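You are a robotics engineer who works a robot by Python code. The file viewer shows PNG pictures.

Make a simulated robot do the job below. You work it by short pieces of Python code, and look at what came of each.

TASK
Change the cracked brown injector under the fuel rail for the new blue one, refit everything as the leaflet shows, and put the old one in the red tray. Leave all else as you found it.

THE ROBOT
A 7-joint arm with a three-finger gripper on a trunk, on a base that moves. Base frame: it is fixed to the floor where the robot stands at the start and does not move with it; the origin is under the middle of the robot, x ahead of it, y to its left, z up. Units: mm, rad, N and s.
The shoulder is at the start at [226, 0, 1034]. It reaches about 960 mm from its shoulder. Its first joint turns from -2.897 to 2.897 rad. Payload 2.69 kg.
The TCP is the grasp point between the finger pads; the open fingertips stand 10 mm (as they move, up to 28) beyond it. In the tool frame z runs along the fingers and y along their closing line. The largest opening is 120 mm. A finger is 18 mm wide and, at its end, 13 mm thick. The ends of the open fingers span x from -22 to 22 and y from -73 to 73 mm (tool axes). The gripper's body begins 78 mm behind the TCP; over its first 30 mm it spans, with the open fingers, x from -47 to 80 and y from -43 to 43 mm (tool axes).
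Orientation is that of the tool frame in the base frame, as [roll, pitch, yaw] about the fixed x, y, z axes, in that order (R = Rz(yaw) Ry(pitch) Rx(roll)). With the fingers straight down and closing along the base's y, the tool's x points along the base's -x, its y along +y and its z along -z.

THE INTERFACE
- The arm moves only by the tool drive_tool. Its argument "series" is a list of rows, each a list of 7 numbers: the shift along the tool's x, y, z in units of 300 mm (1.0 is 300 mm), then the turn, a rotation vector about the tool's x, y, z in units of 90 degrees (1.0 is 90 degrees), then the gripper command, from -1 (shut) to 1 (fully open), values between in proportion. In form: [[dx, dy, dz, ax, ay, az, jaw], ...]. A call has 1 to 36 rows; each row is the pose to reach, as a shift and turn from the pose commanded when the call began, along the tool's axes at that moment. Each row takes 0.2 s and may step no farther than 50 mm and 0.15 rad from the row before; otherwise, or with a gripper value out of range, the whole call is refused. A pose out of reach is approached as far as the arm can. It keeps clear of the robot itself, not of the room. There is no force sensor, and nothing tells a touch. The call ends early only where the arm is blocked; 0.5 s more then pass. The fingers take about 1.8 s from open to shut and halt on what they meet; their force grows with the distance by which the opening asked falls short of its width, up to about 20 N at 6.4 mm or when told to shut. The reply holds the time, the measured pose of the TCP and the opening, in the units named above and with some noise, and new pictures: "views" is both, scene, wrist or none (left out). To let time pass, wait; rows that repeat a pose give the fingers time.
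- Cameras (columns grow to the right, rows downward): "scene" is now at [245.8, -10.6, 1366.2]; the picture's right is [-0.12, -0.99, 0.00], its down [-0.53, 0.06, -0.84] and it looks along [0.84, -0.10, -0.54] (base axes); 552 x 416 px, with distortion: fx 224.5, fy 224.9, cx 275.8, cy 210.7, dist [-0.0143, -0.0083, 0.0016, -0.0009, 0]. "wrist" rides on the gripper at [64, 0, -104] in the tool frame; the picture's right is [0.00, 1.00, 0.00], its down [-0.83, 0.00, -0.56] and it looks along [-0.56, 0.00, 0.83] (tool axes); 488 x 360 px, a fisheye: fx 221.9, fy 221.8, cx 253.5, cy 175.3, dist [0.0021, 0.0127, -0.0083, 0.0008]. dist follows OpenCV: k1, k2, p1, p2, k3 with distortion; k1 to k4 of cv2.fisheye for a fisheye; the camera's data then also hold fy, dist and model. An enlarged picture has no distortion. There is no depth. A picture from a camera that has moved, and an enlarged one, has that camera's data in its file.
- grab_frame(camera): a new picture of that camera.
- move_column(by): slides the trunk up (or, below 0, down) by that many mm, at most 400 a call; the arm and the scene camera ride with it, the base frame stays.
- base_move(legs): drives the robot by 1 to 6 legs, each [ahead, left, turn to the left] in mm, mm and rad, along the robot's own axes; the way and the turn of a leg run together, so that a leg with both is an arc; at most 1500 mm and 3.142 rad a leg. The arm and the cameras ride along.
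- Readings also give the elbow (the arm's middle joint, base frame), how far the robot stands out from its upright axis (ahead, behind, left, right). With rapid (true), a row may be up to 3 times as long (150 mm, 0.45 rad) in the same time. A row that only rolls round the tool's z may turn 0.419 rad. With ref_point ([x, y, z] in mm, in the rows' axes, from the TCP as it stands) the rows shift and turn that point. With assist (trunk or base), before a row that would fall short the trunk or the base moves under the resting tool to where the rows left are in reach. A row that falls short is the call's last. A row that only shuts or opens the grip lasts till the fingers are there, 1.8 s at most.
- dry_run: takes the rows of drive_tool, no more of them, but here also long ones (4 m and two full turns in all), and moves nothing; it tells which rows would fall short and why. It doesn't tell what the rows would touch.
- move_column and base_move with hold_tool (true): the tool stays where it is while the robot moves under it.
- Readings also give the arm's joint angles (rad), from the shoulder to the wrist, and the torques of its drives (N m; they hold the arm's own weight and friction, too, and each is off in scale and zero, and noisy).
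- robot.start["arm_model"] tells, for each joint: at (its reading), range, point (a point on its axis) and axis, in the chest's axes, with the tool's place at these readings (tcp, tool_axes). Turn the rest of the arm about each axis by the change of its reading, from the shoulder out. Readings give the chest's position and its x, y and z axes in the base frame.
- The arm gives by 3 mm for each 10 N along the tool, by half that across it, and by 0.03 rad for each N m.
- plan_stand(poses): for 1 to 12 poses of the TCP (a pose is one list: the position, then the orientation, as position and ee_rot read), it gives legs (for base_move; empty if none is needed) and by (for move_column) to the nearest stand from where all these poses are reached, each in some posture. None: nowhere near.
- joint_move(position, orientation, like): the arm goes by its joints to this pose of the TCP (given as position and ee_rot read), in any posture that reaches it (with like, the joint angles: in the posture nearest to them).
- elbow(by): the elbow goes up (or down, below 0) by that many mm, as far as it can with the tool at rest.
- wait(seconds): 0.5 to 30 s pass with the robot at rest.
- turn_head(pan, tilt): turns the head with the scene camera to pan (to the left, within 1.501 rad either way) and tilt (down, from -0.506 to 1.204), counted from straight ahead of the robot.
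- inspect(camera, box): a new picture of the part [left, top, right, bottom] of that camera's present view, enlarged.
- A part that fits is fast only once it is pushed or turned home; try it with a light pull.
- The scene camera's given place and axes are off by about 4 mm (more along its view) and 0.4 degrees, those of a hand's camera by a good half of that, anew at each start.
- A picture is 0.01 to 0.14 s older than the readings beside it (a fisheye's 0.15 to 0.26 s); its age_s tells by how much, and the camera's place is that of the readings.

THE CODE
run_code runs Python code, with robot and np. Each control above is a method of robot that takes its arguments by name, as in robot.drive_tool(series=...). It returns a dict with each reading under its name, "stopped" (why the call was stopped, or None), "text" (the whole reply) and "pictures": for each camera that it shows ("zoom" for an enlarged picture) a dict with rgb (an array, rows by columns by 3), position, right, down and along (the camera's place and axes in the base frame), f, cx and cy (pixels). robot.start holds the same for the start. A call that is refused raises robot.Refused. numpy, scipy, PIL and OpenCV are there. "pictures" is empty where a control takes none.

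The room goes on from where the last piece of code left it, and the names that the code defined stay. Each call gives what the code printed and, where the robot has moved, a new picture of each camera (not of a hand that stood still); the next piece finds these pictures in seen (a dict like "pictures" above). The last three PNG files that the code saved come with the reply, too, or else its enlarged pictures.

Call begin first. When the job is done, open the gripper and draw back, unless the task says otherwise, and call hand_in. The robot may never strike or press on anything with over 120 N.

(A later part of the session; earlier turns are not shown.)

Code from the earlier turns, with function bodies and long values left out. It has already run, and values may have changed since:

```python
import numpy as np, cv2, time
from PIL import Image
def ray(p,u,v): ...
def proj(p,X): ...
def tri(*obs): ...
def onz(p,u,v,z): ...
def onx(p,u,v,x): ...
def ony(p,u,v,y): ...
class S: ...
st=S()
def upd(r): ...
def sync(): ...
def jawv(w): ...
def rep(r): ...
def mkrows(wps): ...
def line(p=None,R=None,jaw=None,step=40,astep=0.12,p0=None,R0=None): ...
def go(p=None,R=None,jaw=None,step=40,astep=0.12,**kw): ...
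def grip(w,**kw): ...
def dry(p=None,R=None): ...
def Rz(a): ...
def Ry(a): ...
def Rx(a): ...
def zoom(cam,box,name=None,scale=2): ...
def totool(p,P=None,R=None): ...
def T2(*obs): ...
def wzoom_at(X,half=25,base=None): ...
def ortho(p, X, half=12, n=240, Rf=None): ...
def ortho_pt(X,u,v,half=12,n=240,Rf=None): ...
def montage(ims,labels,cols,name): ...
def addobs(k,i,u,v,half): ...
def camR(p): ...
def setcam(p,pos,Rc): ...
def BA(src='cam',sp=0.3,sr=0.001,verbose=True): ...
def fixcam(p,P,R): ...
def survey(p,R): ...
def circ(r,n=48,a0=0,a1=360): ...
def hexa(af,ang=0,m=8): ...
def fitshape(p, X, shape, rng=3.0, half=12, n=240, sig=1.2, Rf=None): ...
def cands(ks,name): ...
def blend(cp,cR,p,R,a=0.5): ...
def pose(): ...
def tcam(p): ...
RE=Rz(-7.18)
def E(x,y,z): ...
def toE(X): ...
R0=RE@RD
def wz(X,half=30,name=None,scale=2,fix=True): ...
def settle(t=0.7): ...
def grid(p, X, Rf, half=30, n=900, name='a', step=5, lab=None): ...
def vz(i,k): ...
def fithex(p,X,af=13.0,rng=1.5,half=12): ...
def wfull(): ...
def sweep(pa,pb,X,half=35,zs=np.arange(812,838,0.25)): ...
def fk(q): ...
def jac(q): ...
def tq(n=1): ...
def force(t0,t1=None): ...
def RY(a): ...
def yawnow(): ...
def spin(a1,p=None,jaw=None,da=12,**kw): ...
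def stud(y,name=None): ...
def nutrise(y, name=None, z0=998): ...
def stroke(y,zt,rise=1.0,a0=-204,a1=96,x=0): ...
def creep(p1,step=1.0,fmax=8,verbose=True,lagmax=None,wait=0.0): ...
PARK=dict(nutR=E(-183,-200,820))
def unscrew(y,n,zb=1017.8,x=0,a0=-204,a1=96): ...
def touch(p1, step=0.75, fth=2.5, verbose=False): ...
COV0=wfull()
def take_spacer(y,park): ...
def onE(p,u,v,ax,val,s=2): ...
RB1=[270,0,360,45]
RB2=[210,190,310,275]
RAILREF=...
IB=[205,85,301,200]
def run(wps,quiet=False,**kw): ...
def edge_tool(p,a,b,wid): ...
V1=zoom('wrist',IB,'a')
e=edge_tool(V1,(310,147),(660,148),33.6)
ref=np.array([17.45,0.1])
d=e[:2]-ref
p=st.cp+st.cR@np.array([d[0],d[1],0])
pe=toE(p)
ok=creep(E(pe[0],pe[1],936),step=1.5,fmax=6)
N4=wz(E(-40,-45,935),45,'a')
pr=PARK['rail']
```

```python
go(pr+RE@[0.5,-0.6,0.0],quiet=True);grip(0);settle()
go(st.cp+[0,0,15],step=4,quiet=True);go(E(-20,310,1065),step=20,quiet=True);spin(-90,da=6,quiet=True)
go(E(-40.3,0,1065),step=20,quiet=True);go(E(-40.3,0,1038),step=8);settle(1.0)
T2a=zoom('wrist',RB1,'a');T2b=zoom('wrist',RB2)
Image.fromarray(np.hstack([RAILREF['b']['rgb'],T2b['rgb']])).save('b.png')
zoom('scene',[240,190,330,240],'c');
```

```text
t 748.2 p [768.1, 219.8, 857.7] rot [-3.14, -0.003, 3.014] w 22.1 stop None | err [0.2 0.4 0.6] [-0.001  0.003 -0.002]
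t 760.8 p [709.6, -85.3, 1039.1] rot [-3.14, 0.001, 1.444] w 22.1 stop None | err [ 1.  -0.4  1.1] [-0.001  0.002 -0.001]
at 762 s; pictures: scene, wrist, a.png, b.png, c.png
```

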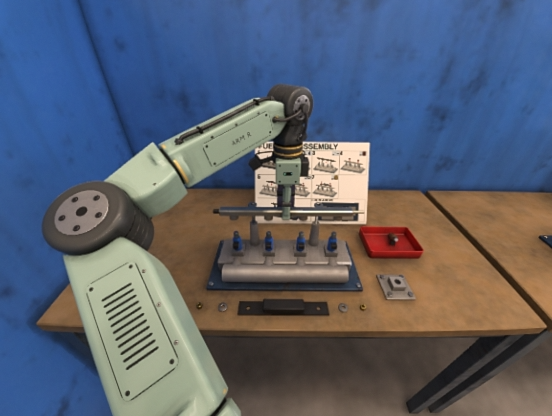

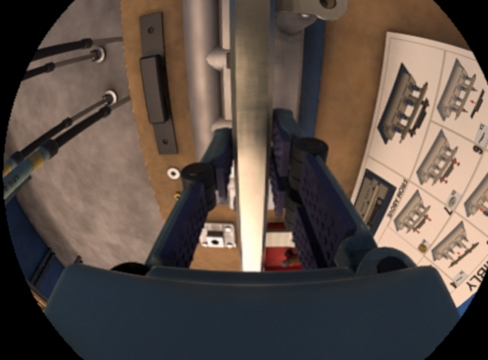

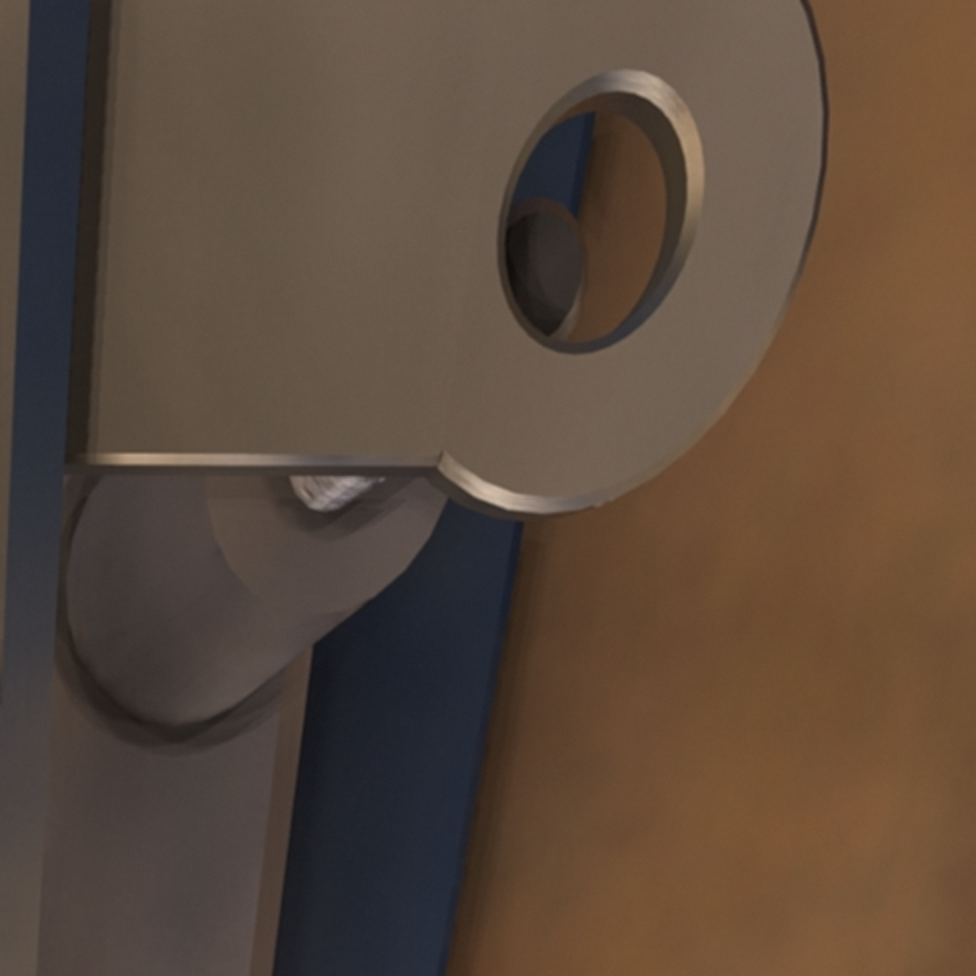

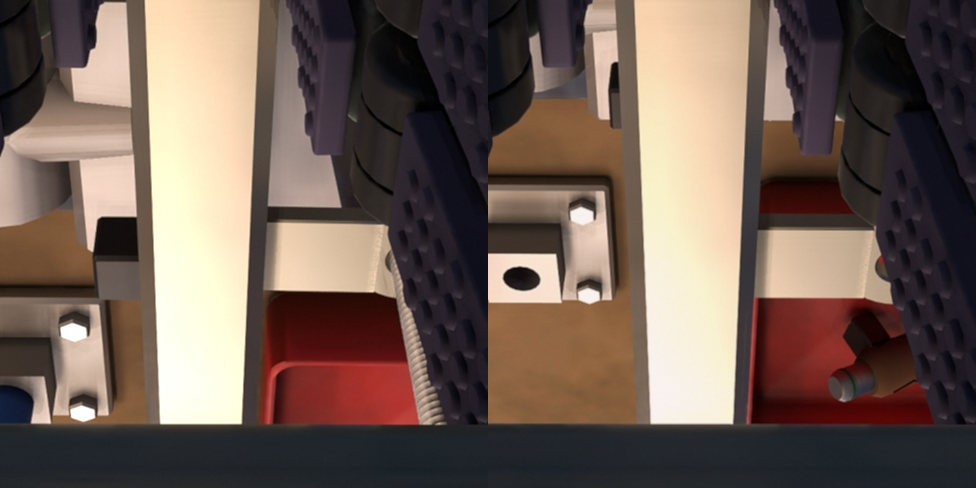

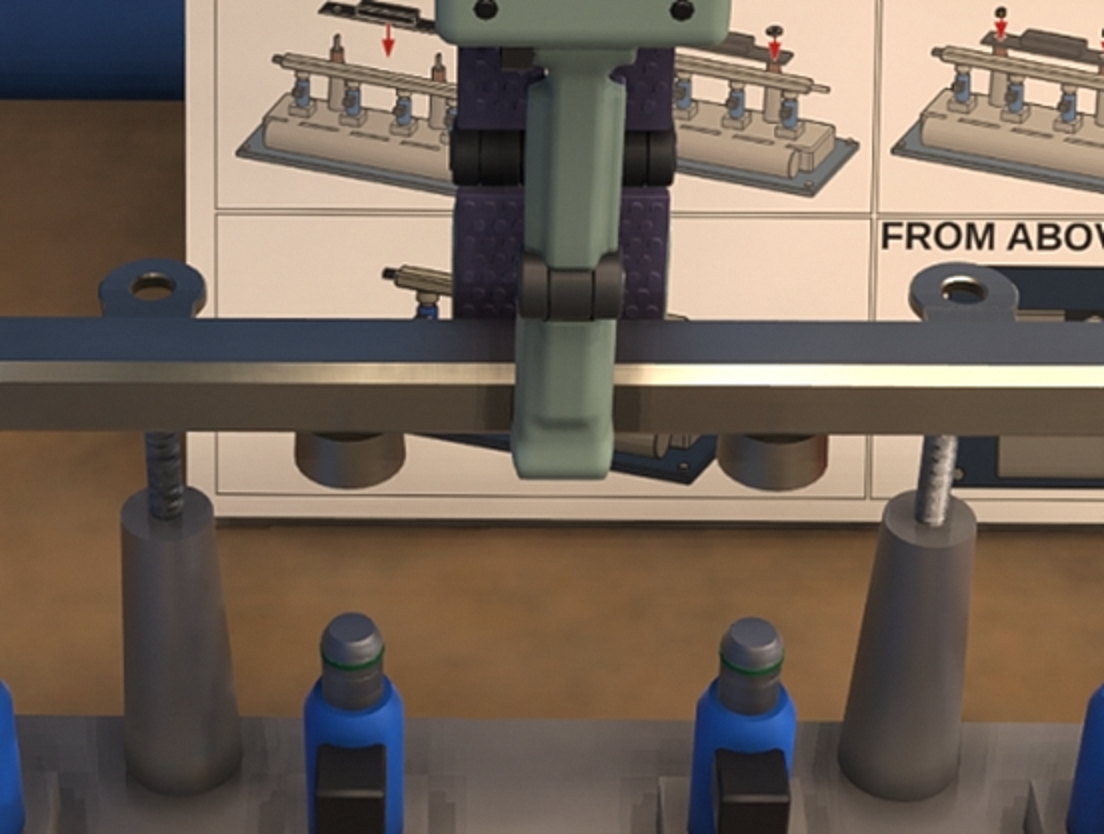

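```python
go(E(-40.2,0.45,1034),step=4,quiet=True);settle()
ok=creep(E(-40.2,0.45,1020),step=1.5,fmax=4.5);print(ok);settle()
zoom('wrist',RB1,'a');zoom('scene',[240,195,330,245],'c');
```

```text
cmd [ -40.2    0.5 1032.6] meas [ -40.     1.8 1033.2] F [ 1.  -0.2  0.7] lag -2.7 w 22.1
cmd [ -40.2    0.5 1031.2] meas [ -39.7    1.3 1032.7] F [ 1.2 -0.6  0.6] lag -1.8 w 22.1
cmd [ -40.2    0.5 1029.8] meas [ -39.4    1.6 1031.4] F [ 1.2 -0.5  1.1] lag -1.7 w 22.1
cmd [ -40.2    0.5 1028.4] meas [ -40.    -0.7 1028.9] F [ 1.4 -0.5  0.3] lag -2.8 w 22.1
cmd [ -40.2    0.5 1027. ] meas [ -39.9    0.3 1027.4] F [-0.4  0.6 -1.4] lag -2.9 w 22.1
cmd [ -40.2    0.5 1025.6] meas [ -40.     1.5 1026. ] F [ 0.5 -0.3 -0.3] lag -2.9 w 22.1
cmd [ -40.2    0.5 1024.2] meas [ -40.4    1.4 1025.7] F [-1.6  0.9 -0. ] lag -1.8 w 22.1
cmd [ -40.2    0.5 1022.8] meas [ -40.3    1.3 1023.6] F [ 0.2  0.4 -0. ] lag -2.5 w 22.1
cmd [ -40.2    0.5 1021.4] meas [ -37.6    0.3 1023.2] F [ 0.7 -0.8  0.7] lag -1.5 w 22.1
cmd [ -40.2    0.5 1020. ] meas [ -39.6   -0.5 1021.1] F [ 1.9 -0.8  1.3] lag -2.2 w 22.1
True
at 769 s; pictures: scene, wrist, a.png, c.png
```

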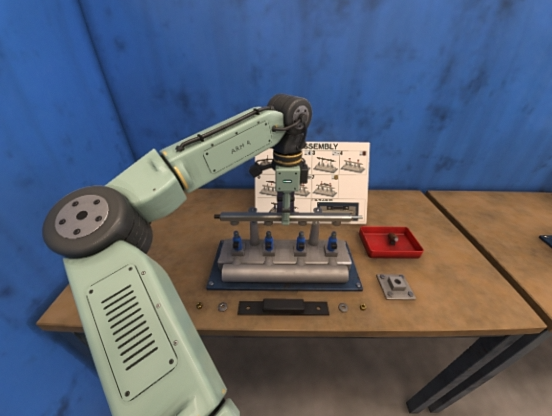

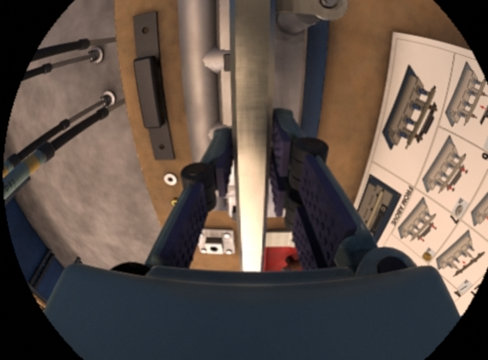

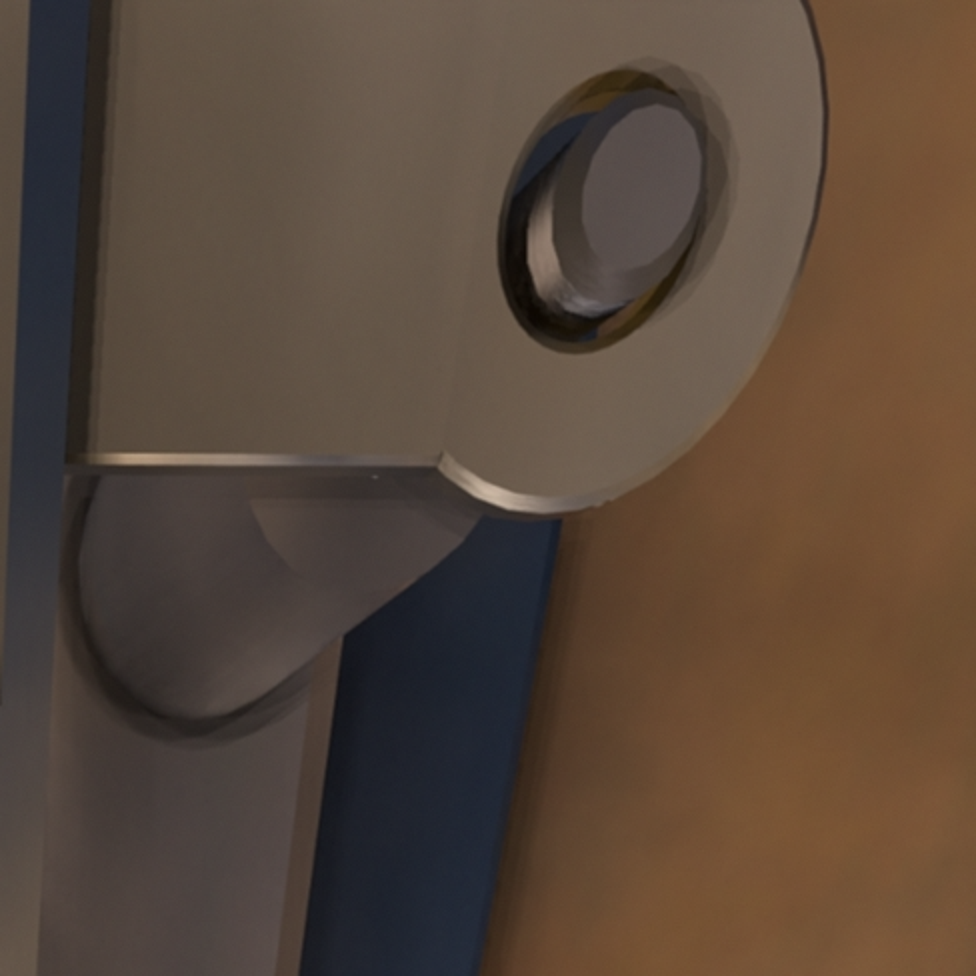

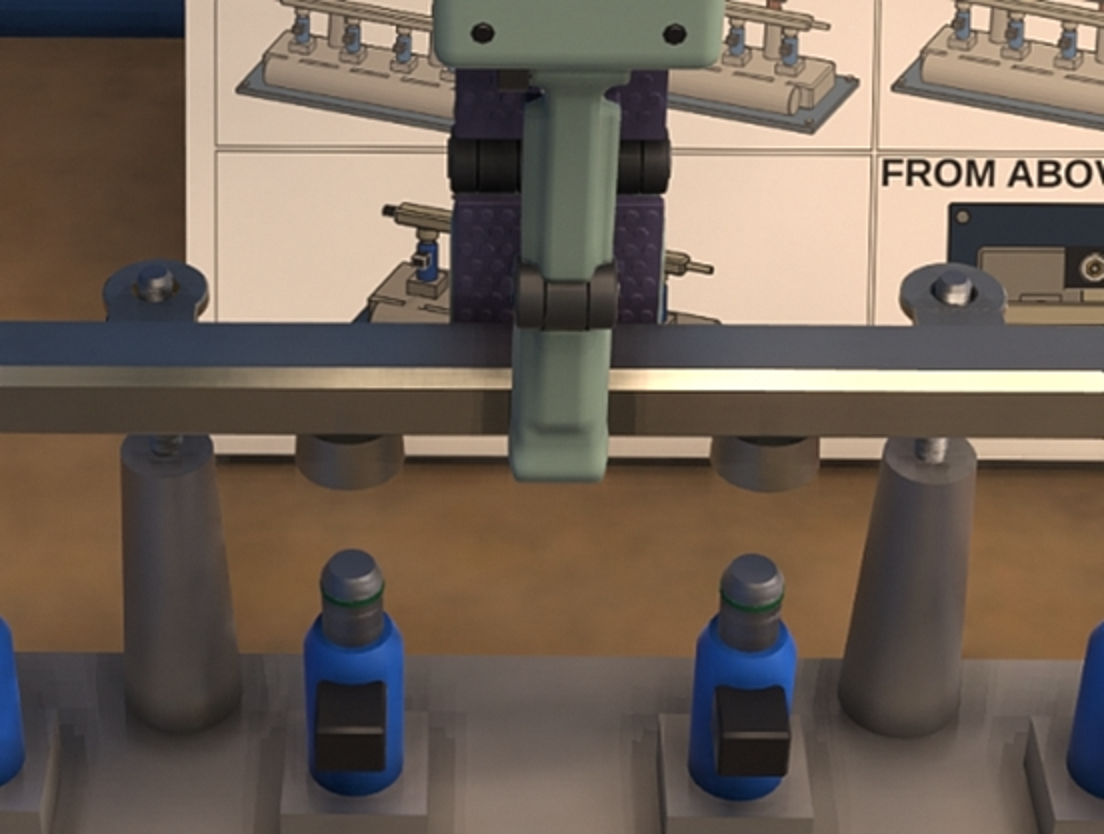

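```python
ok=creep(E(-40.2,0.45,997),step=3,fmax=5,verbose=False);print(ok)
if ok: ok=creep(E(-40.2,0.45,972),step=1.5,fmax=15);print(ok)
settle();zoom('wrist',RB1,'a');T3=zoom('scene',[205,195,375,275])
Image.fromarray(np.vstack([RAILREF['s']['rgb'][100:330],T3['rgb'][100:330]])).resize((1104,920),Image.BICUBIC).save('b.png')
```

```text
True
cmd [-40.2   0.5 995.5] meas [-39.9   0.4 995.8] F [0.4 0.4 0.4] lag -0.2 w 22.1
cmd [-40.2   0.5 994.1] meas [-39.2   0.4 995.3] F [0.9 0.7 1.4] lag 0.7 w 22.1
cmd [-40.2   0.5 992.6] meas [-39.5   1.6 993.3] F [-0.6  1.   0.8] lag 0.2 w 22.1
cmd [-40.2   0.5 991.1] meas [-39.2   1.7 992.9] F [-0.   0.6  0.3] lag 1.3 w 22.1
cmd [-40.2   0.5 989.6] meas [-40.2   1.7 990.3] F [-0.5  1.7  0.9] lag 0.2 w 22.1
cmd [-40.2   0.5 988.2] meas [-38.7  -0.1 989.4] F [-0.7  0.8  0.4] lag 0.7 w 22.1
cmd [-40.2   0.5 986.7] meas [-38.8   1.5 986.7] F [0.7 0.9 1. ] lag -0.5 w 22.1
cmd [-40.2   0.5 985.2] meas [-38.8   1.1 986. ] F [0.3 1.2 0.1] lag 0.3 w 22.1
cmd [-40.2   0.5 983.8] meas [-39.1   0.6 984. ] F [0.3 0.9 0.9] lag -0.3 w 22.1
cmd [-40.2   0.5 982.3] meas [-40.2   0.8 982.7] F [-0.5  1.4  0.5] lag -0.1 w 22.1
cmd [-40.2   0.5 980.8] meas [-39.3   1.  982.6] F [0.3 1.1 0.7] lag 1.3 w 22.1
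cmd [-40.2   0.5 979.4] meas [-39.1   1.  982.1] F [-1.5  1.7  1. ] lag 2.2 w 22.1
cmd [-40.2   0.5 977.9] meas [-39.8   1.1 978.9] F [1.5 1.  0.9] lag 0.5 w 22.1
cmd [-40.2   0.5 976.4] meas [-38.9   1.6 978.5] F [0.9 1.7 1.4] lag 1.6 w 22.1
cmd [-40.2   0.5 974.9] meas [-39.    1.6 978.4] F [1.2 0.3 6.5] lag 3.0 w 22.1
cmd [-40.2   0.5 973.5] meas [-39.1   1.6 978. ] F [-1.9  1.5  8. ] lag 4.0 w 22.1
cmd [-40.2   0.5 972. ] meas [-39.1   1.6 978. ] F [ 0.8  1.5 12.2] lag 5.5 w 22.1
True
at 783 s; pictures: scene, wrist, a.png, b.png
```

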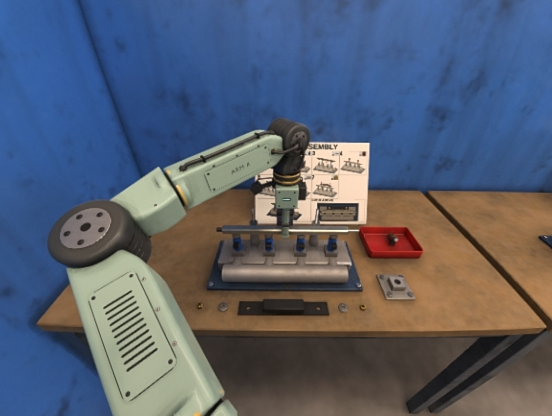

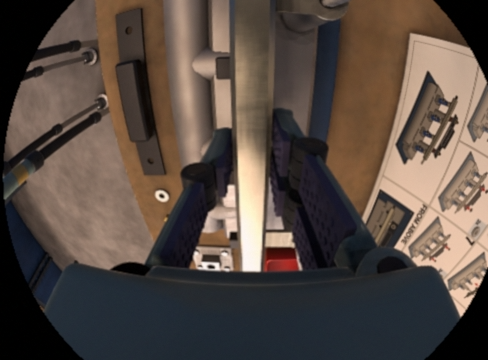

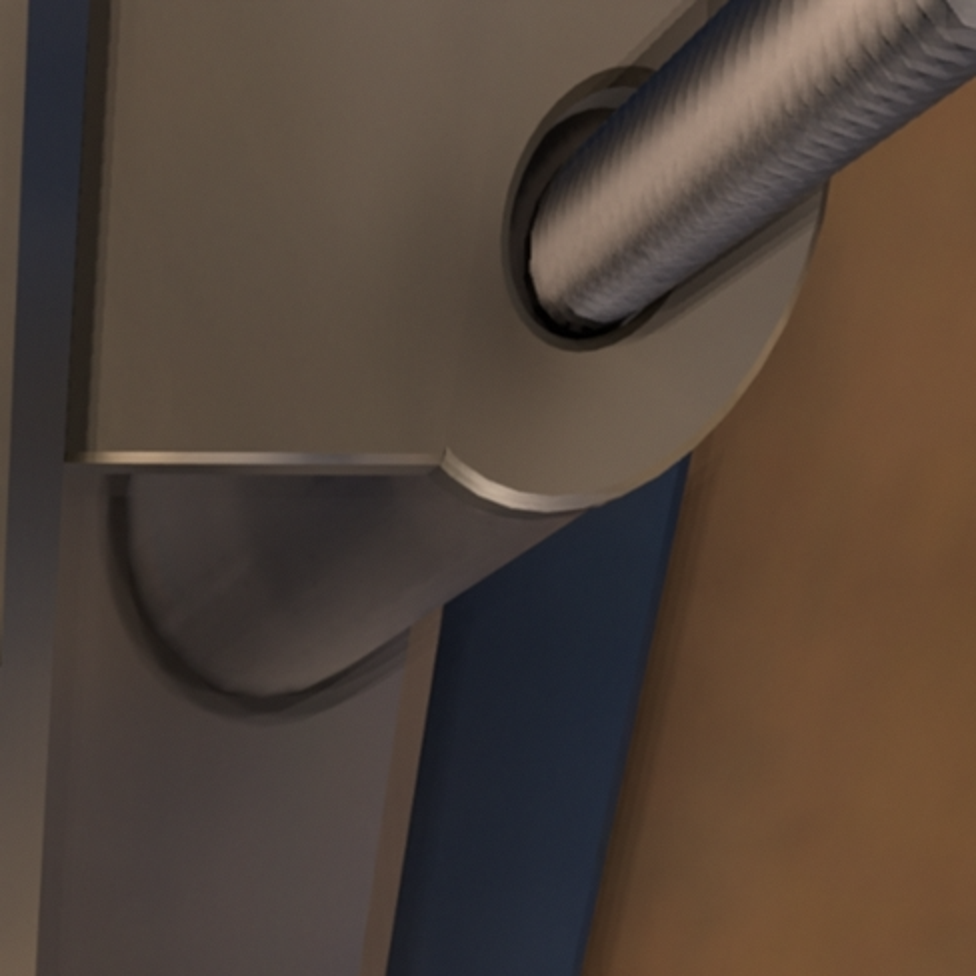

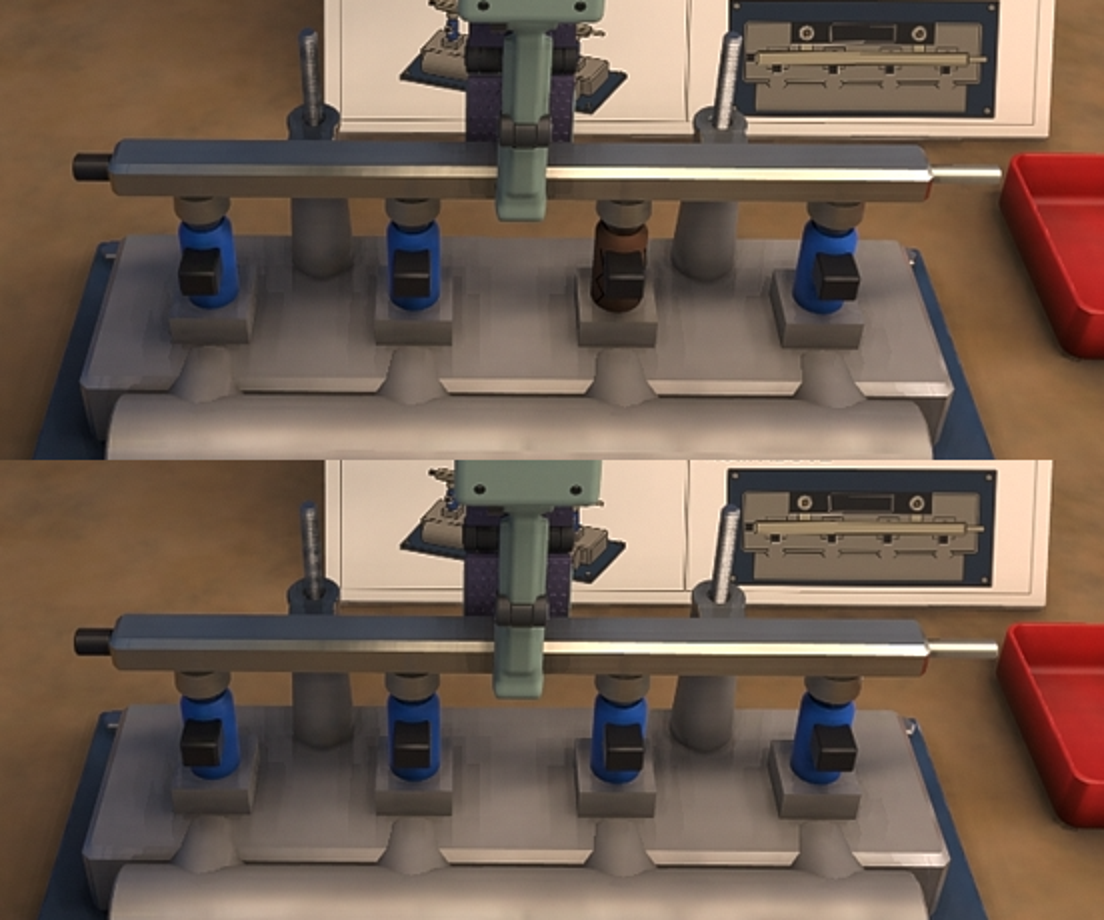

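```python
go(E(-40.2,0.3,976.3),quiet=True);grip(26,quiet=True);grip(40,quiet=True);go(E(-40.2,0.3,1020),step=10,quiet=True);go(E(-40.2,0.3,1060),quiet=True)
print(st.r['chest position'],st.r['trunk travel left (down, up)'])
def toolpt(z,X): return z['R'].T@(np.array(X)-z['P'])
def find_round(X,r,half=16,rng=3,name=None,box=32):
    z=wz(X,box);Y,s_,im=fitshape(z,X,circ(r),rng=rng,half=half,n=480)
    if name: Image.fromarray(im).save(name+'.png')
    return z,Y
ps=toE(PARK['spR'])
spin(0,E(ps[0],ps[1],1050),jaw=jawv(34),quiet=True);go(E(ps[0],ps[1],880),step=25,quiet=True);settle()
z,Y=find_round(E(ps[0],ps[1],841),10.2,name='a');print(toE(Y),toE(z['P']),toolpt(z,Y))
```

```text
[125.5, -0.2, 1032.0] [-611.0, 2.0]
[-148.979  425.234  841.   ] [-149.211  424.725  880.45 ] [-0.232  0.56  39.449]
at 792 s; pictures: scene, wrist, a.png
```

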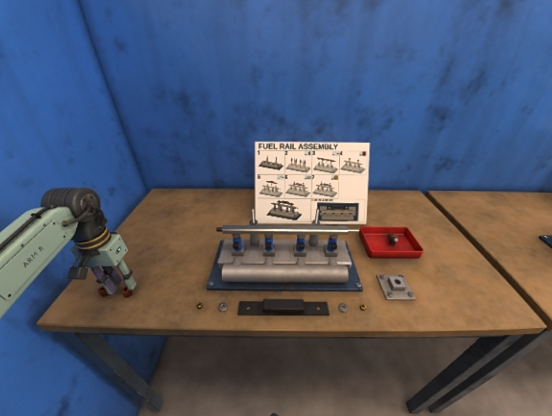

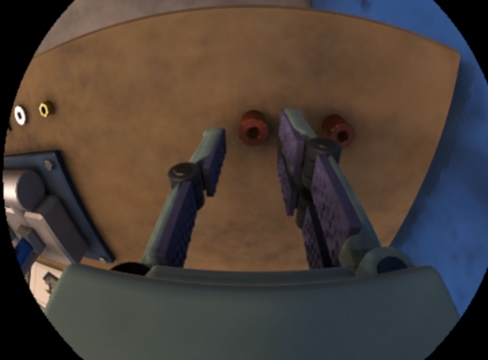

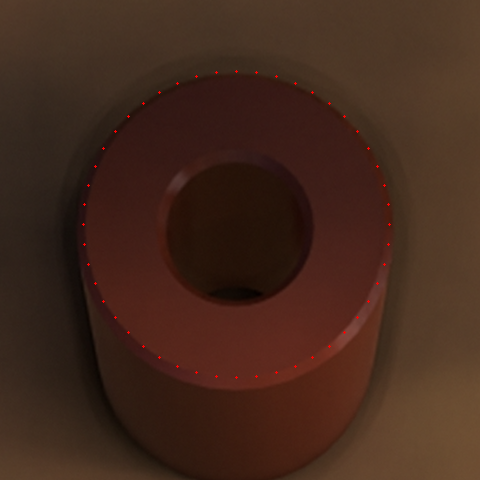

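```python
def inhand(zt,r,rng=3,half=16,name=None,shape=None,box=36):
    z=wz(st.cp+st.cR@[0,0,zt],box);q=tcam(z);Rf=np.diag([-1.,1,-1])
    Y,s_,im=fitshape(q,[0,0,zt],circ(r) if shape is None else shape,rng=rng,half=half,n=480,Rf=Rf)
    if name: Image.fromarray(im).save(name+'.png')
    return Y
def stud_rel(y,name=None):
    # stud's top, as seen now, in the frame of the commanded poses
    z=wz(E(0,y,1003.7),26);Y,s_,im=fitshape(z,E(0.4,y,1003.7),circ(2.85),rng=1.7,half=8,n=480,sig=2)
    if name: Image.fromarray(im).save(name+'.png')
    return st.cp+st.cR@toolpt(z,Y)
def pick_round(X,zg,w=0):
    go([X[0],X[1],zg+8],step=8,quiet=True);go([X[0],X[1],zg],step=4,quiet=True);settle(0.5);grip(w,quiet=True);settle(0.5);print('w',st.w)
    go(st.cp+[0,0,20],step=6,quiet=True);settle(0.5)
def over_stud(y,h,zt,off=22):
    go([st.cp[0],st.cp[1],1060],step=25,quiet=True);go(E(off,y,1060),step=25,quiet=True);go(E(off,y,zt),step=8,quiet=True);settle()
    S_=stud_rel(y,'b');p=S_-st.cR@np.array([h[0],h[1],0]);p[2]=zt;print('stud',toE(S_),'aim',toE(p))
    go(p,step=6,quiet=True);settle();return p
pick_round(st.cp+st.cR@toolpt(z,Y),853)
h=inhand(12.3,9.9,name='a');print(h)
p=over_stud(-90,h,1040)
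wz(E(0,-90,1010),45,'c');
```

```text
w 19.9
[-0.312  0.313 12.3  ]
stud [   0.251  -90.382 1003.199] aim [  -0.061  -90.695 1040.   ]
at 808 s; pictures: scene, wrist, a.png, b.png, c.png
```

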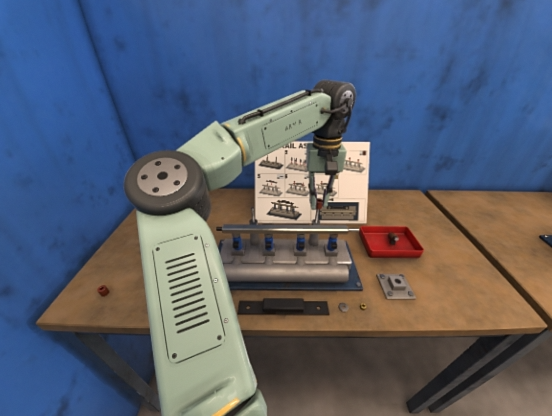

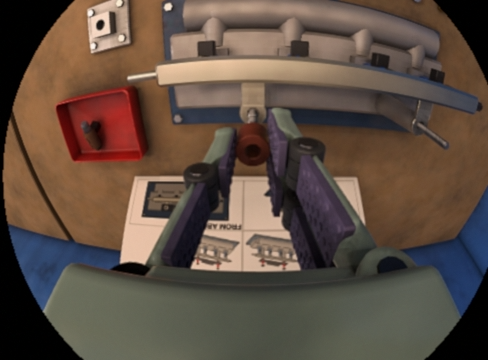

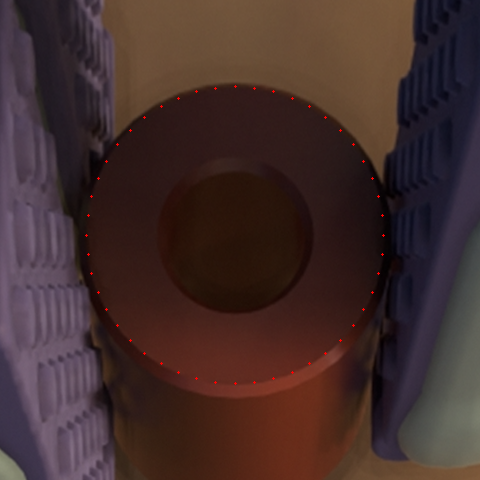

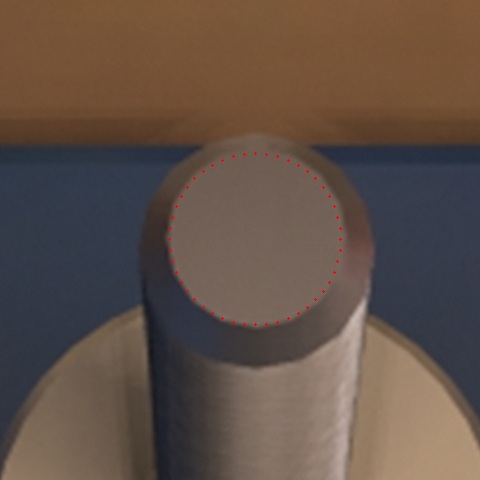

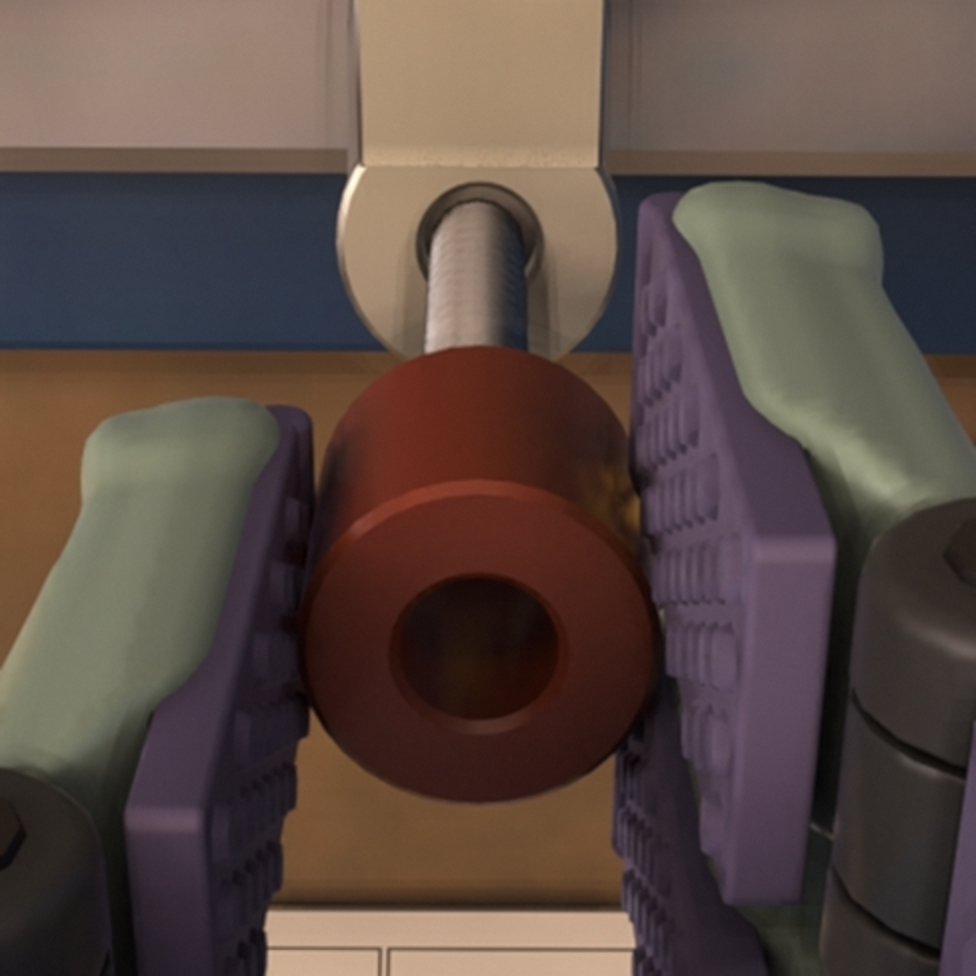

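```python
def slide_on(p,zend,fmax=5):
    ok=creep([p[0],p[1],st.cp[2]-10],step=1.25,fmax=4,verbose=False)
    if not ok: return None
    ok=creep([p[0],p[1],zend+4],step=3,fmax=fmax,verbose=False)
    if not ok: return None
    settle(0.5);return touch([p[0],p[1],zend-5],step=1,fth=5)
c=slide_on(p,990);print(toE(st.cp),toE(st.p));wz(E(0,-90,980),40,'a')
if c is not None and abs(c[2]-990)<2.5:
    go(c,quiet=True);grip(32,quiet=True);go([c[0],c[1],1040],step=10,quiet=True);go([c[0],c[1],1060],quiet=True)
    ps=toE(PARK['spL']);go(E(ps[0],ps[1],1050),quiet=True);go(E(ps[0],ps[1],880),step=25,quiet=True);settle()
    z,Y=find_round(E(ps[0],ps[1],841),10.2);print(toE(Y),toolpt(z,Y))
    pick_round(st.cp+st.cR@toolpt(z,Y),853)
    h=inhand(12.3,9.9);print(h)
    p=over_stud(90,h,1040);wz(E(0,90,1010),45,'c')
```

```text
touch [(993.0, 994.3, 0.1), (992.0, 993.7, 0.6), (991.0, 992.9, -0.0), (990.0, 990.8, 0.5), (989.0, 991.3, 1.3), (988.0, 991.3, 2.8), (987.0, 991.3, 4.5), (986.0, 991.1, 7.2)]
[ -0.061 -90.695 986.   ] [  0.008 -89.73  991.1  ]
[-148.525  489.352  841.   ] [-0.832 -1.131 39.299]
w 20.0
[ 0.221  0.246 12.3  ]
stud [   0.294   89.303 1003.511] aim [   0.515   89.057 1040.   ]
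at 851 s; pictures: scene, wrist, a.png, b.png, c.png
```

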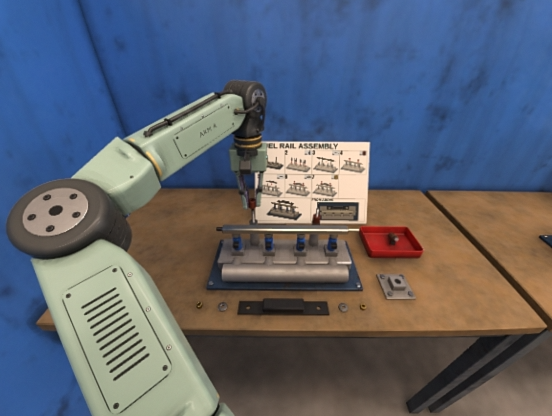

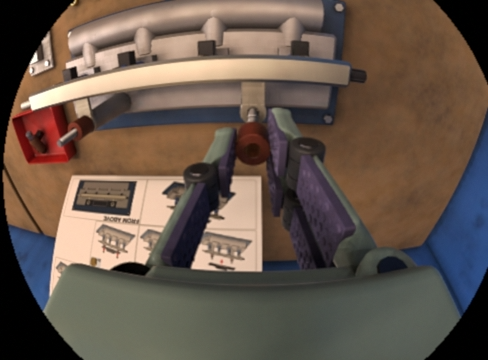

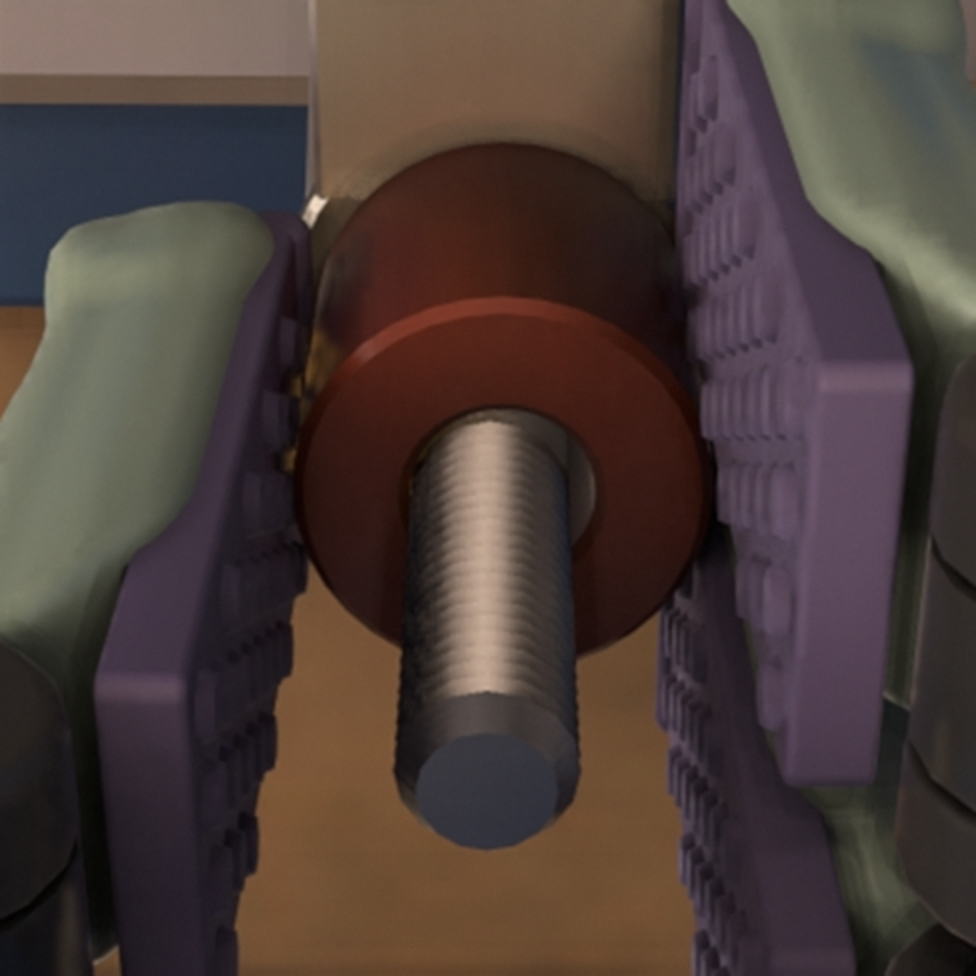

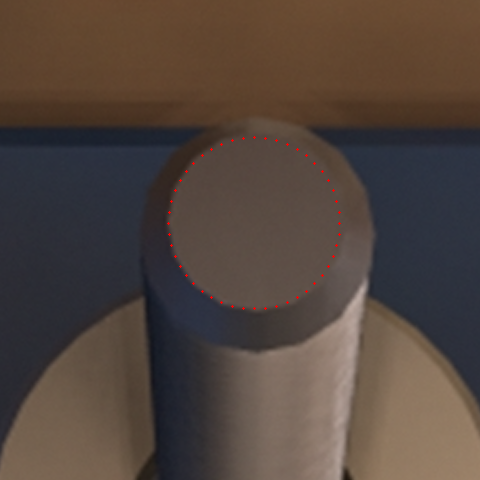

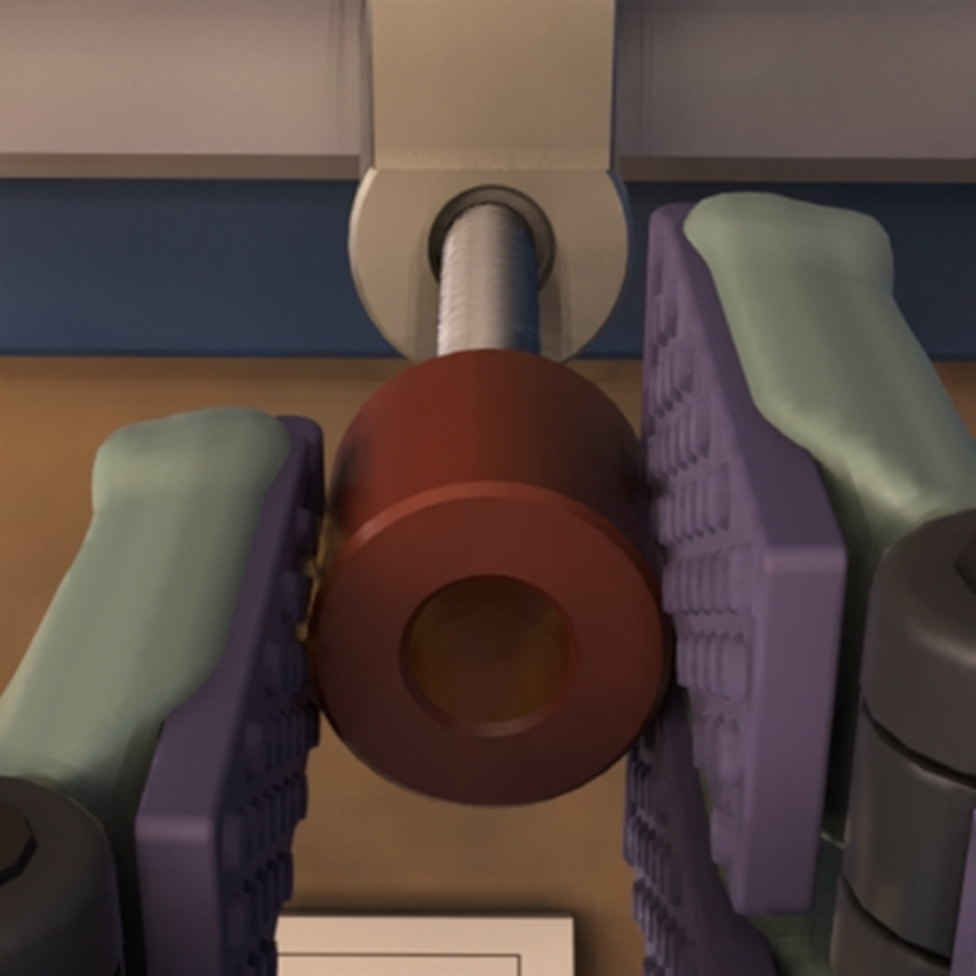

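```python
c=slide_on(p,990);print(toE(st.cp),toE(st.p));wz(E(0,90,980),40,'a')
if c is not None and abs(c[2]-990)<2.5:
    go(c,quiet=True);grip(32,quiet=True);go([c[0],c[1],1040],step=10,quiet=True);go([c[0],c[1],1060],quiet=True)
    pc=PARK['cover'];spin(-90,[pc[0],pc[1],1050],jaw=jawv(42),quiet=True)
    zoom('scene',[235,195,335,260],'c')
    go(pc+[0,0,35],step=25,quiet=True);go(pc,step=8);settle()
    w=wfull();Image.fromarray(np.hstack([COV0['rgb'],w['rgb']])).save('b.png')
```

```text
touch [(993.0, 996.2, -0.2), (992.0, 993.9, 0.2), (991.0, 993.0, 0.5), (990.0, 991.8, -0.0), (989.0, 990.6, 0.2), (988.0, 990.4, 2.2), (987.0, 990.4, 4.8), (986.0, 990.3, 6.7)]
[  0.515  89.057 986.   ] [  0.965  89.092 990.3  ]
t 879.7 p [565.0, -61.1, 856.5] rot [-3.138, -0.001, 1.445] w 42.0 stop None | err [0.3 0.7 1.8] [ 0.001  0.003 -0.   ]
at 880 s; pictures: scene, wrist, a.png, c.png, b.png
```

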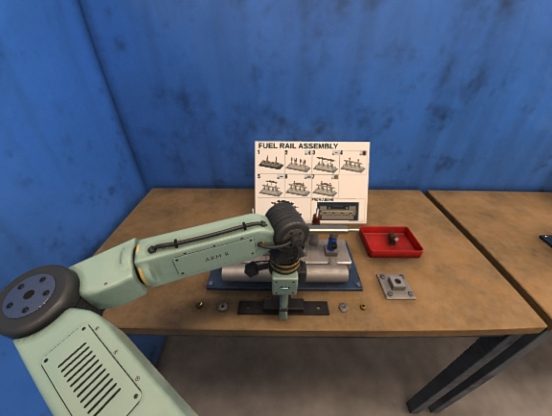

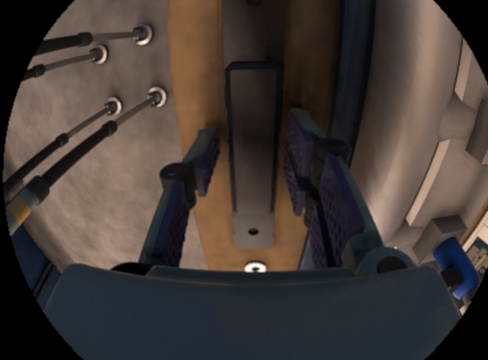

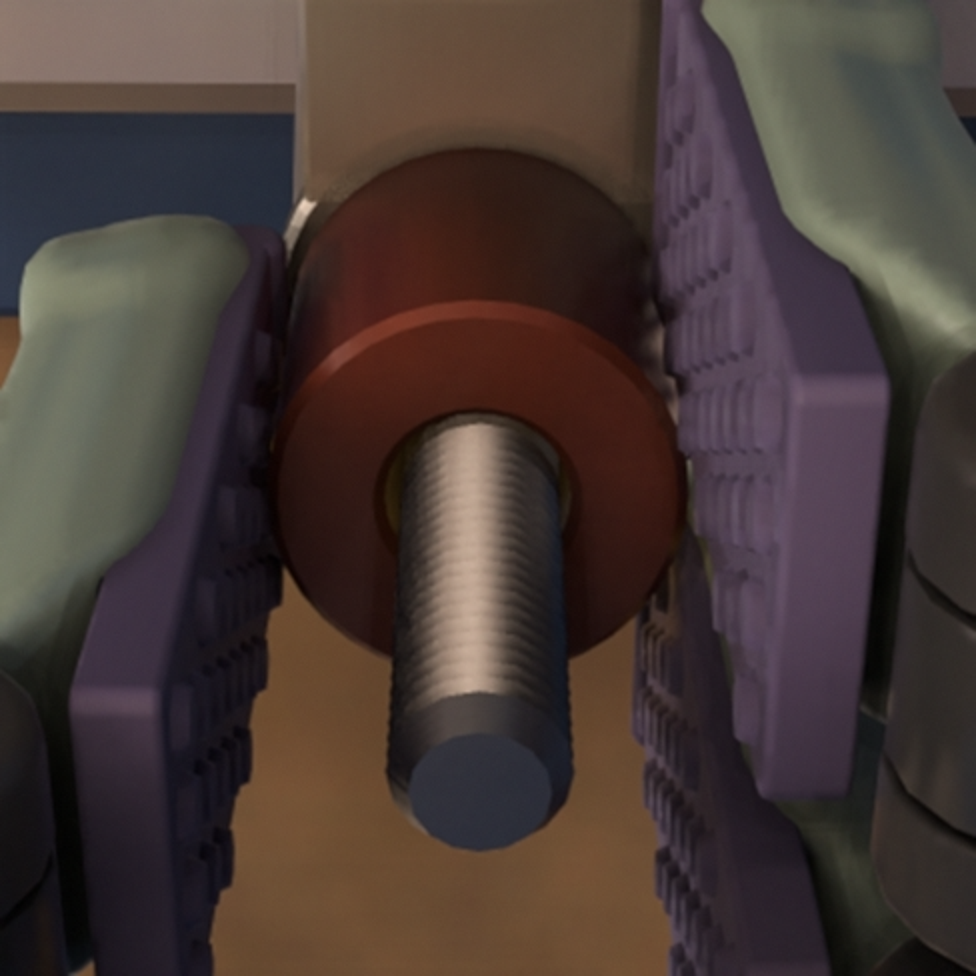

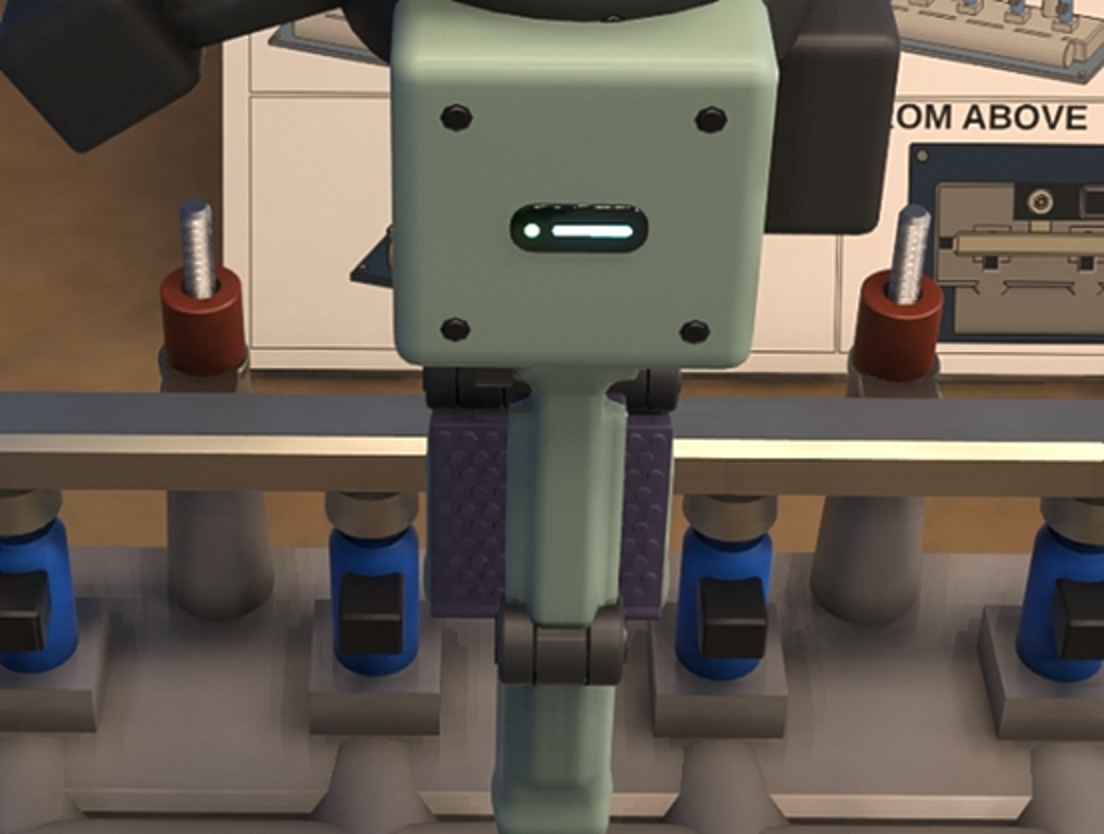

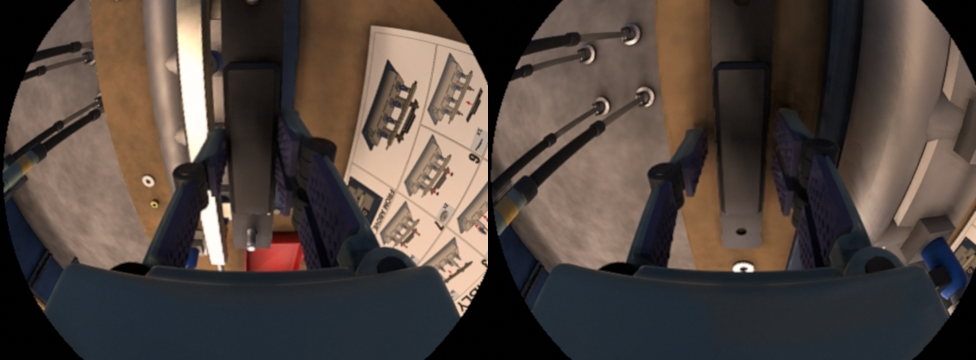

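```python
go(pc+RE@[0.7,0,0],quiet=True);grip(0);settle()
CB1=[218,0,288,30];CB2=[228,205,278,255]
ca=zoom('wrist',CB1);cb=zoom('wrist',CB2)
RfT=np.diag([-1.,1,-1])
ims=[];HC=[]
for pz,x in((ca,90),(cb,-90)):
    Y,s_,im=fitshape(tcam(pz),[x,0,30.8],circ(5.0),rng=3.5,half=12,n=400,Rf=RfT,sig=2);ims.append(np.clip(im.astype(int)*2,0,255).astype(np.uint8));HC.append(Y);print(Y)
montage(ims,['near','far'],2,'a');print(np.linalg.norm(HC[0]-HC[1]))
go(st.cp+[0,0,15],step=5,quiet=True);go(E(-186,5,1060),step=25,quiet=True);go(E(30,0,1060),step=25,quiet=True);go(E(30,0,1046),step=8,quiet=True);settle()
wq=wfull();print(proj(wq,E(0,90,1003.7)),proj(wq,E(0,-90,1003.7)))
```

```text
t 881.6 p [565.1, -60.9, 856.4] rot [-3.138, -0.001, 1.445] w 29.9 stop None | err [-0.3  1.   1.7] [ 0.001  0.003 -0.   ]
[88.559 -0.89  30.8  ]
[-90.694  -0.061  30.8  ]
179.25458318735747
[[203.86    2.909]] [[220.683 222.102]]
at 889 s; pictures: scene, wrist, a.png
```

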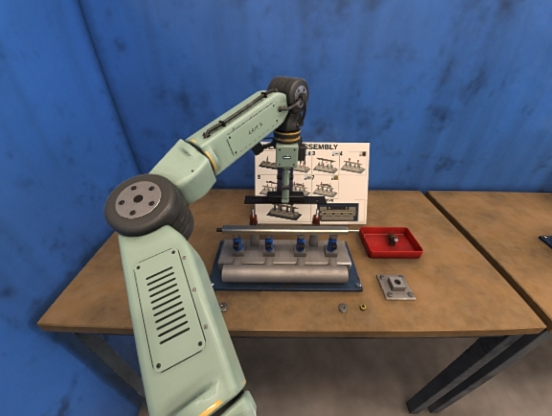

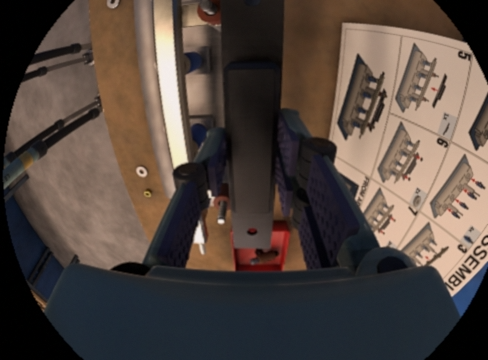

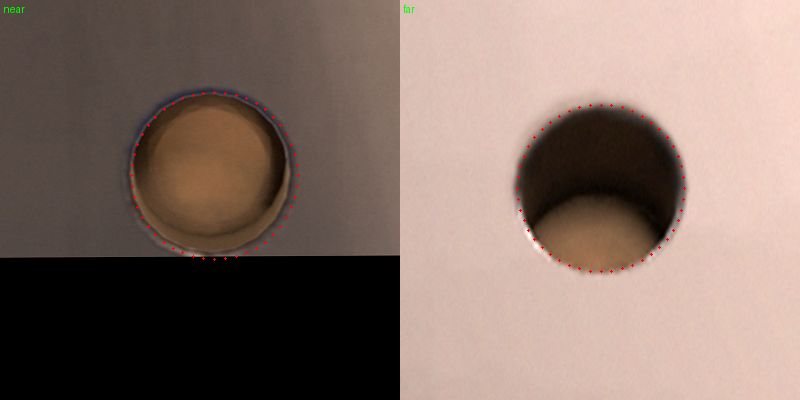

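```python
HC=np.array([[88.55,-0.69,31.5],[-91.45,-0.06,31.5]])
go(E(28,5,1046),quiet=True);settle()
P,R=pose();ims=[];SC=[]
for y in(90,-90):
    z=wz(E(0,y,1003.7),22);Y,s_,im=fitshape(z,E(0.3,y,1003.7),circ(2.85),rng=3,half=10,n=400,sig=2);ims.append(im);SC.append(toolpt(z,Y));print(toE(Y),SC[-1])
montage(ims,['near','far'],2,'a');print(np.linalg.norm(SC[0]-SC[1]))
```

```text
[   0.466   89.5   1003.7  ] [ 84.034 -27.955  43.076]
[   0.474  -89.857 1003.7  ] [-95.322 -27.636  42.807]
179.3567266241728
at 890 s; pictures: scene, wrist, a.png
```

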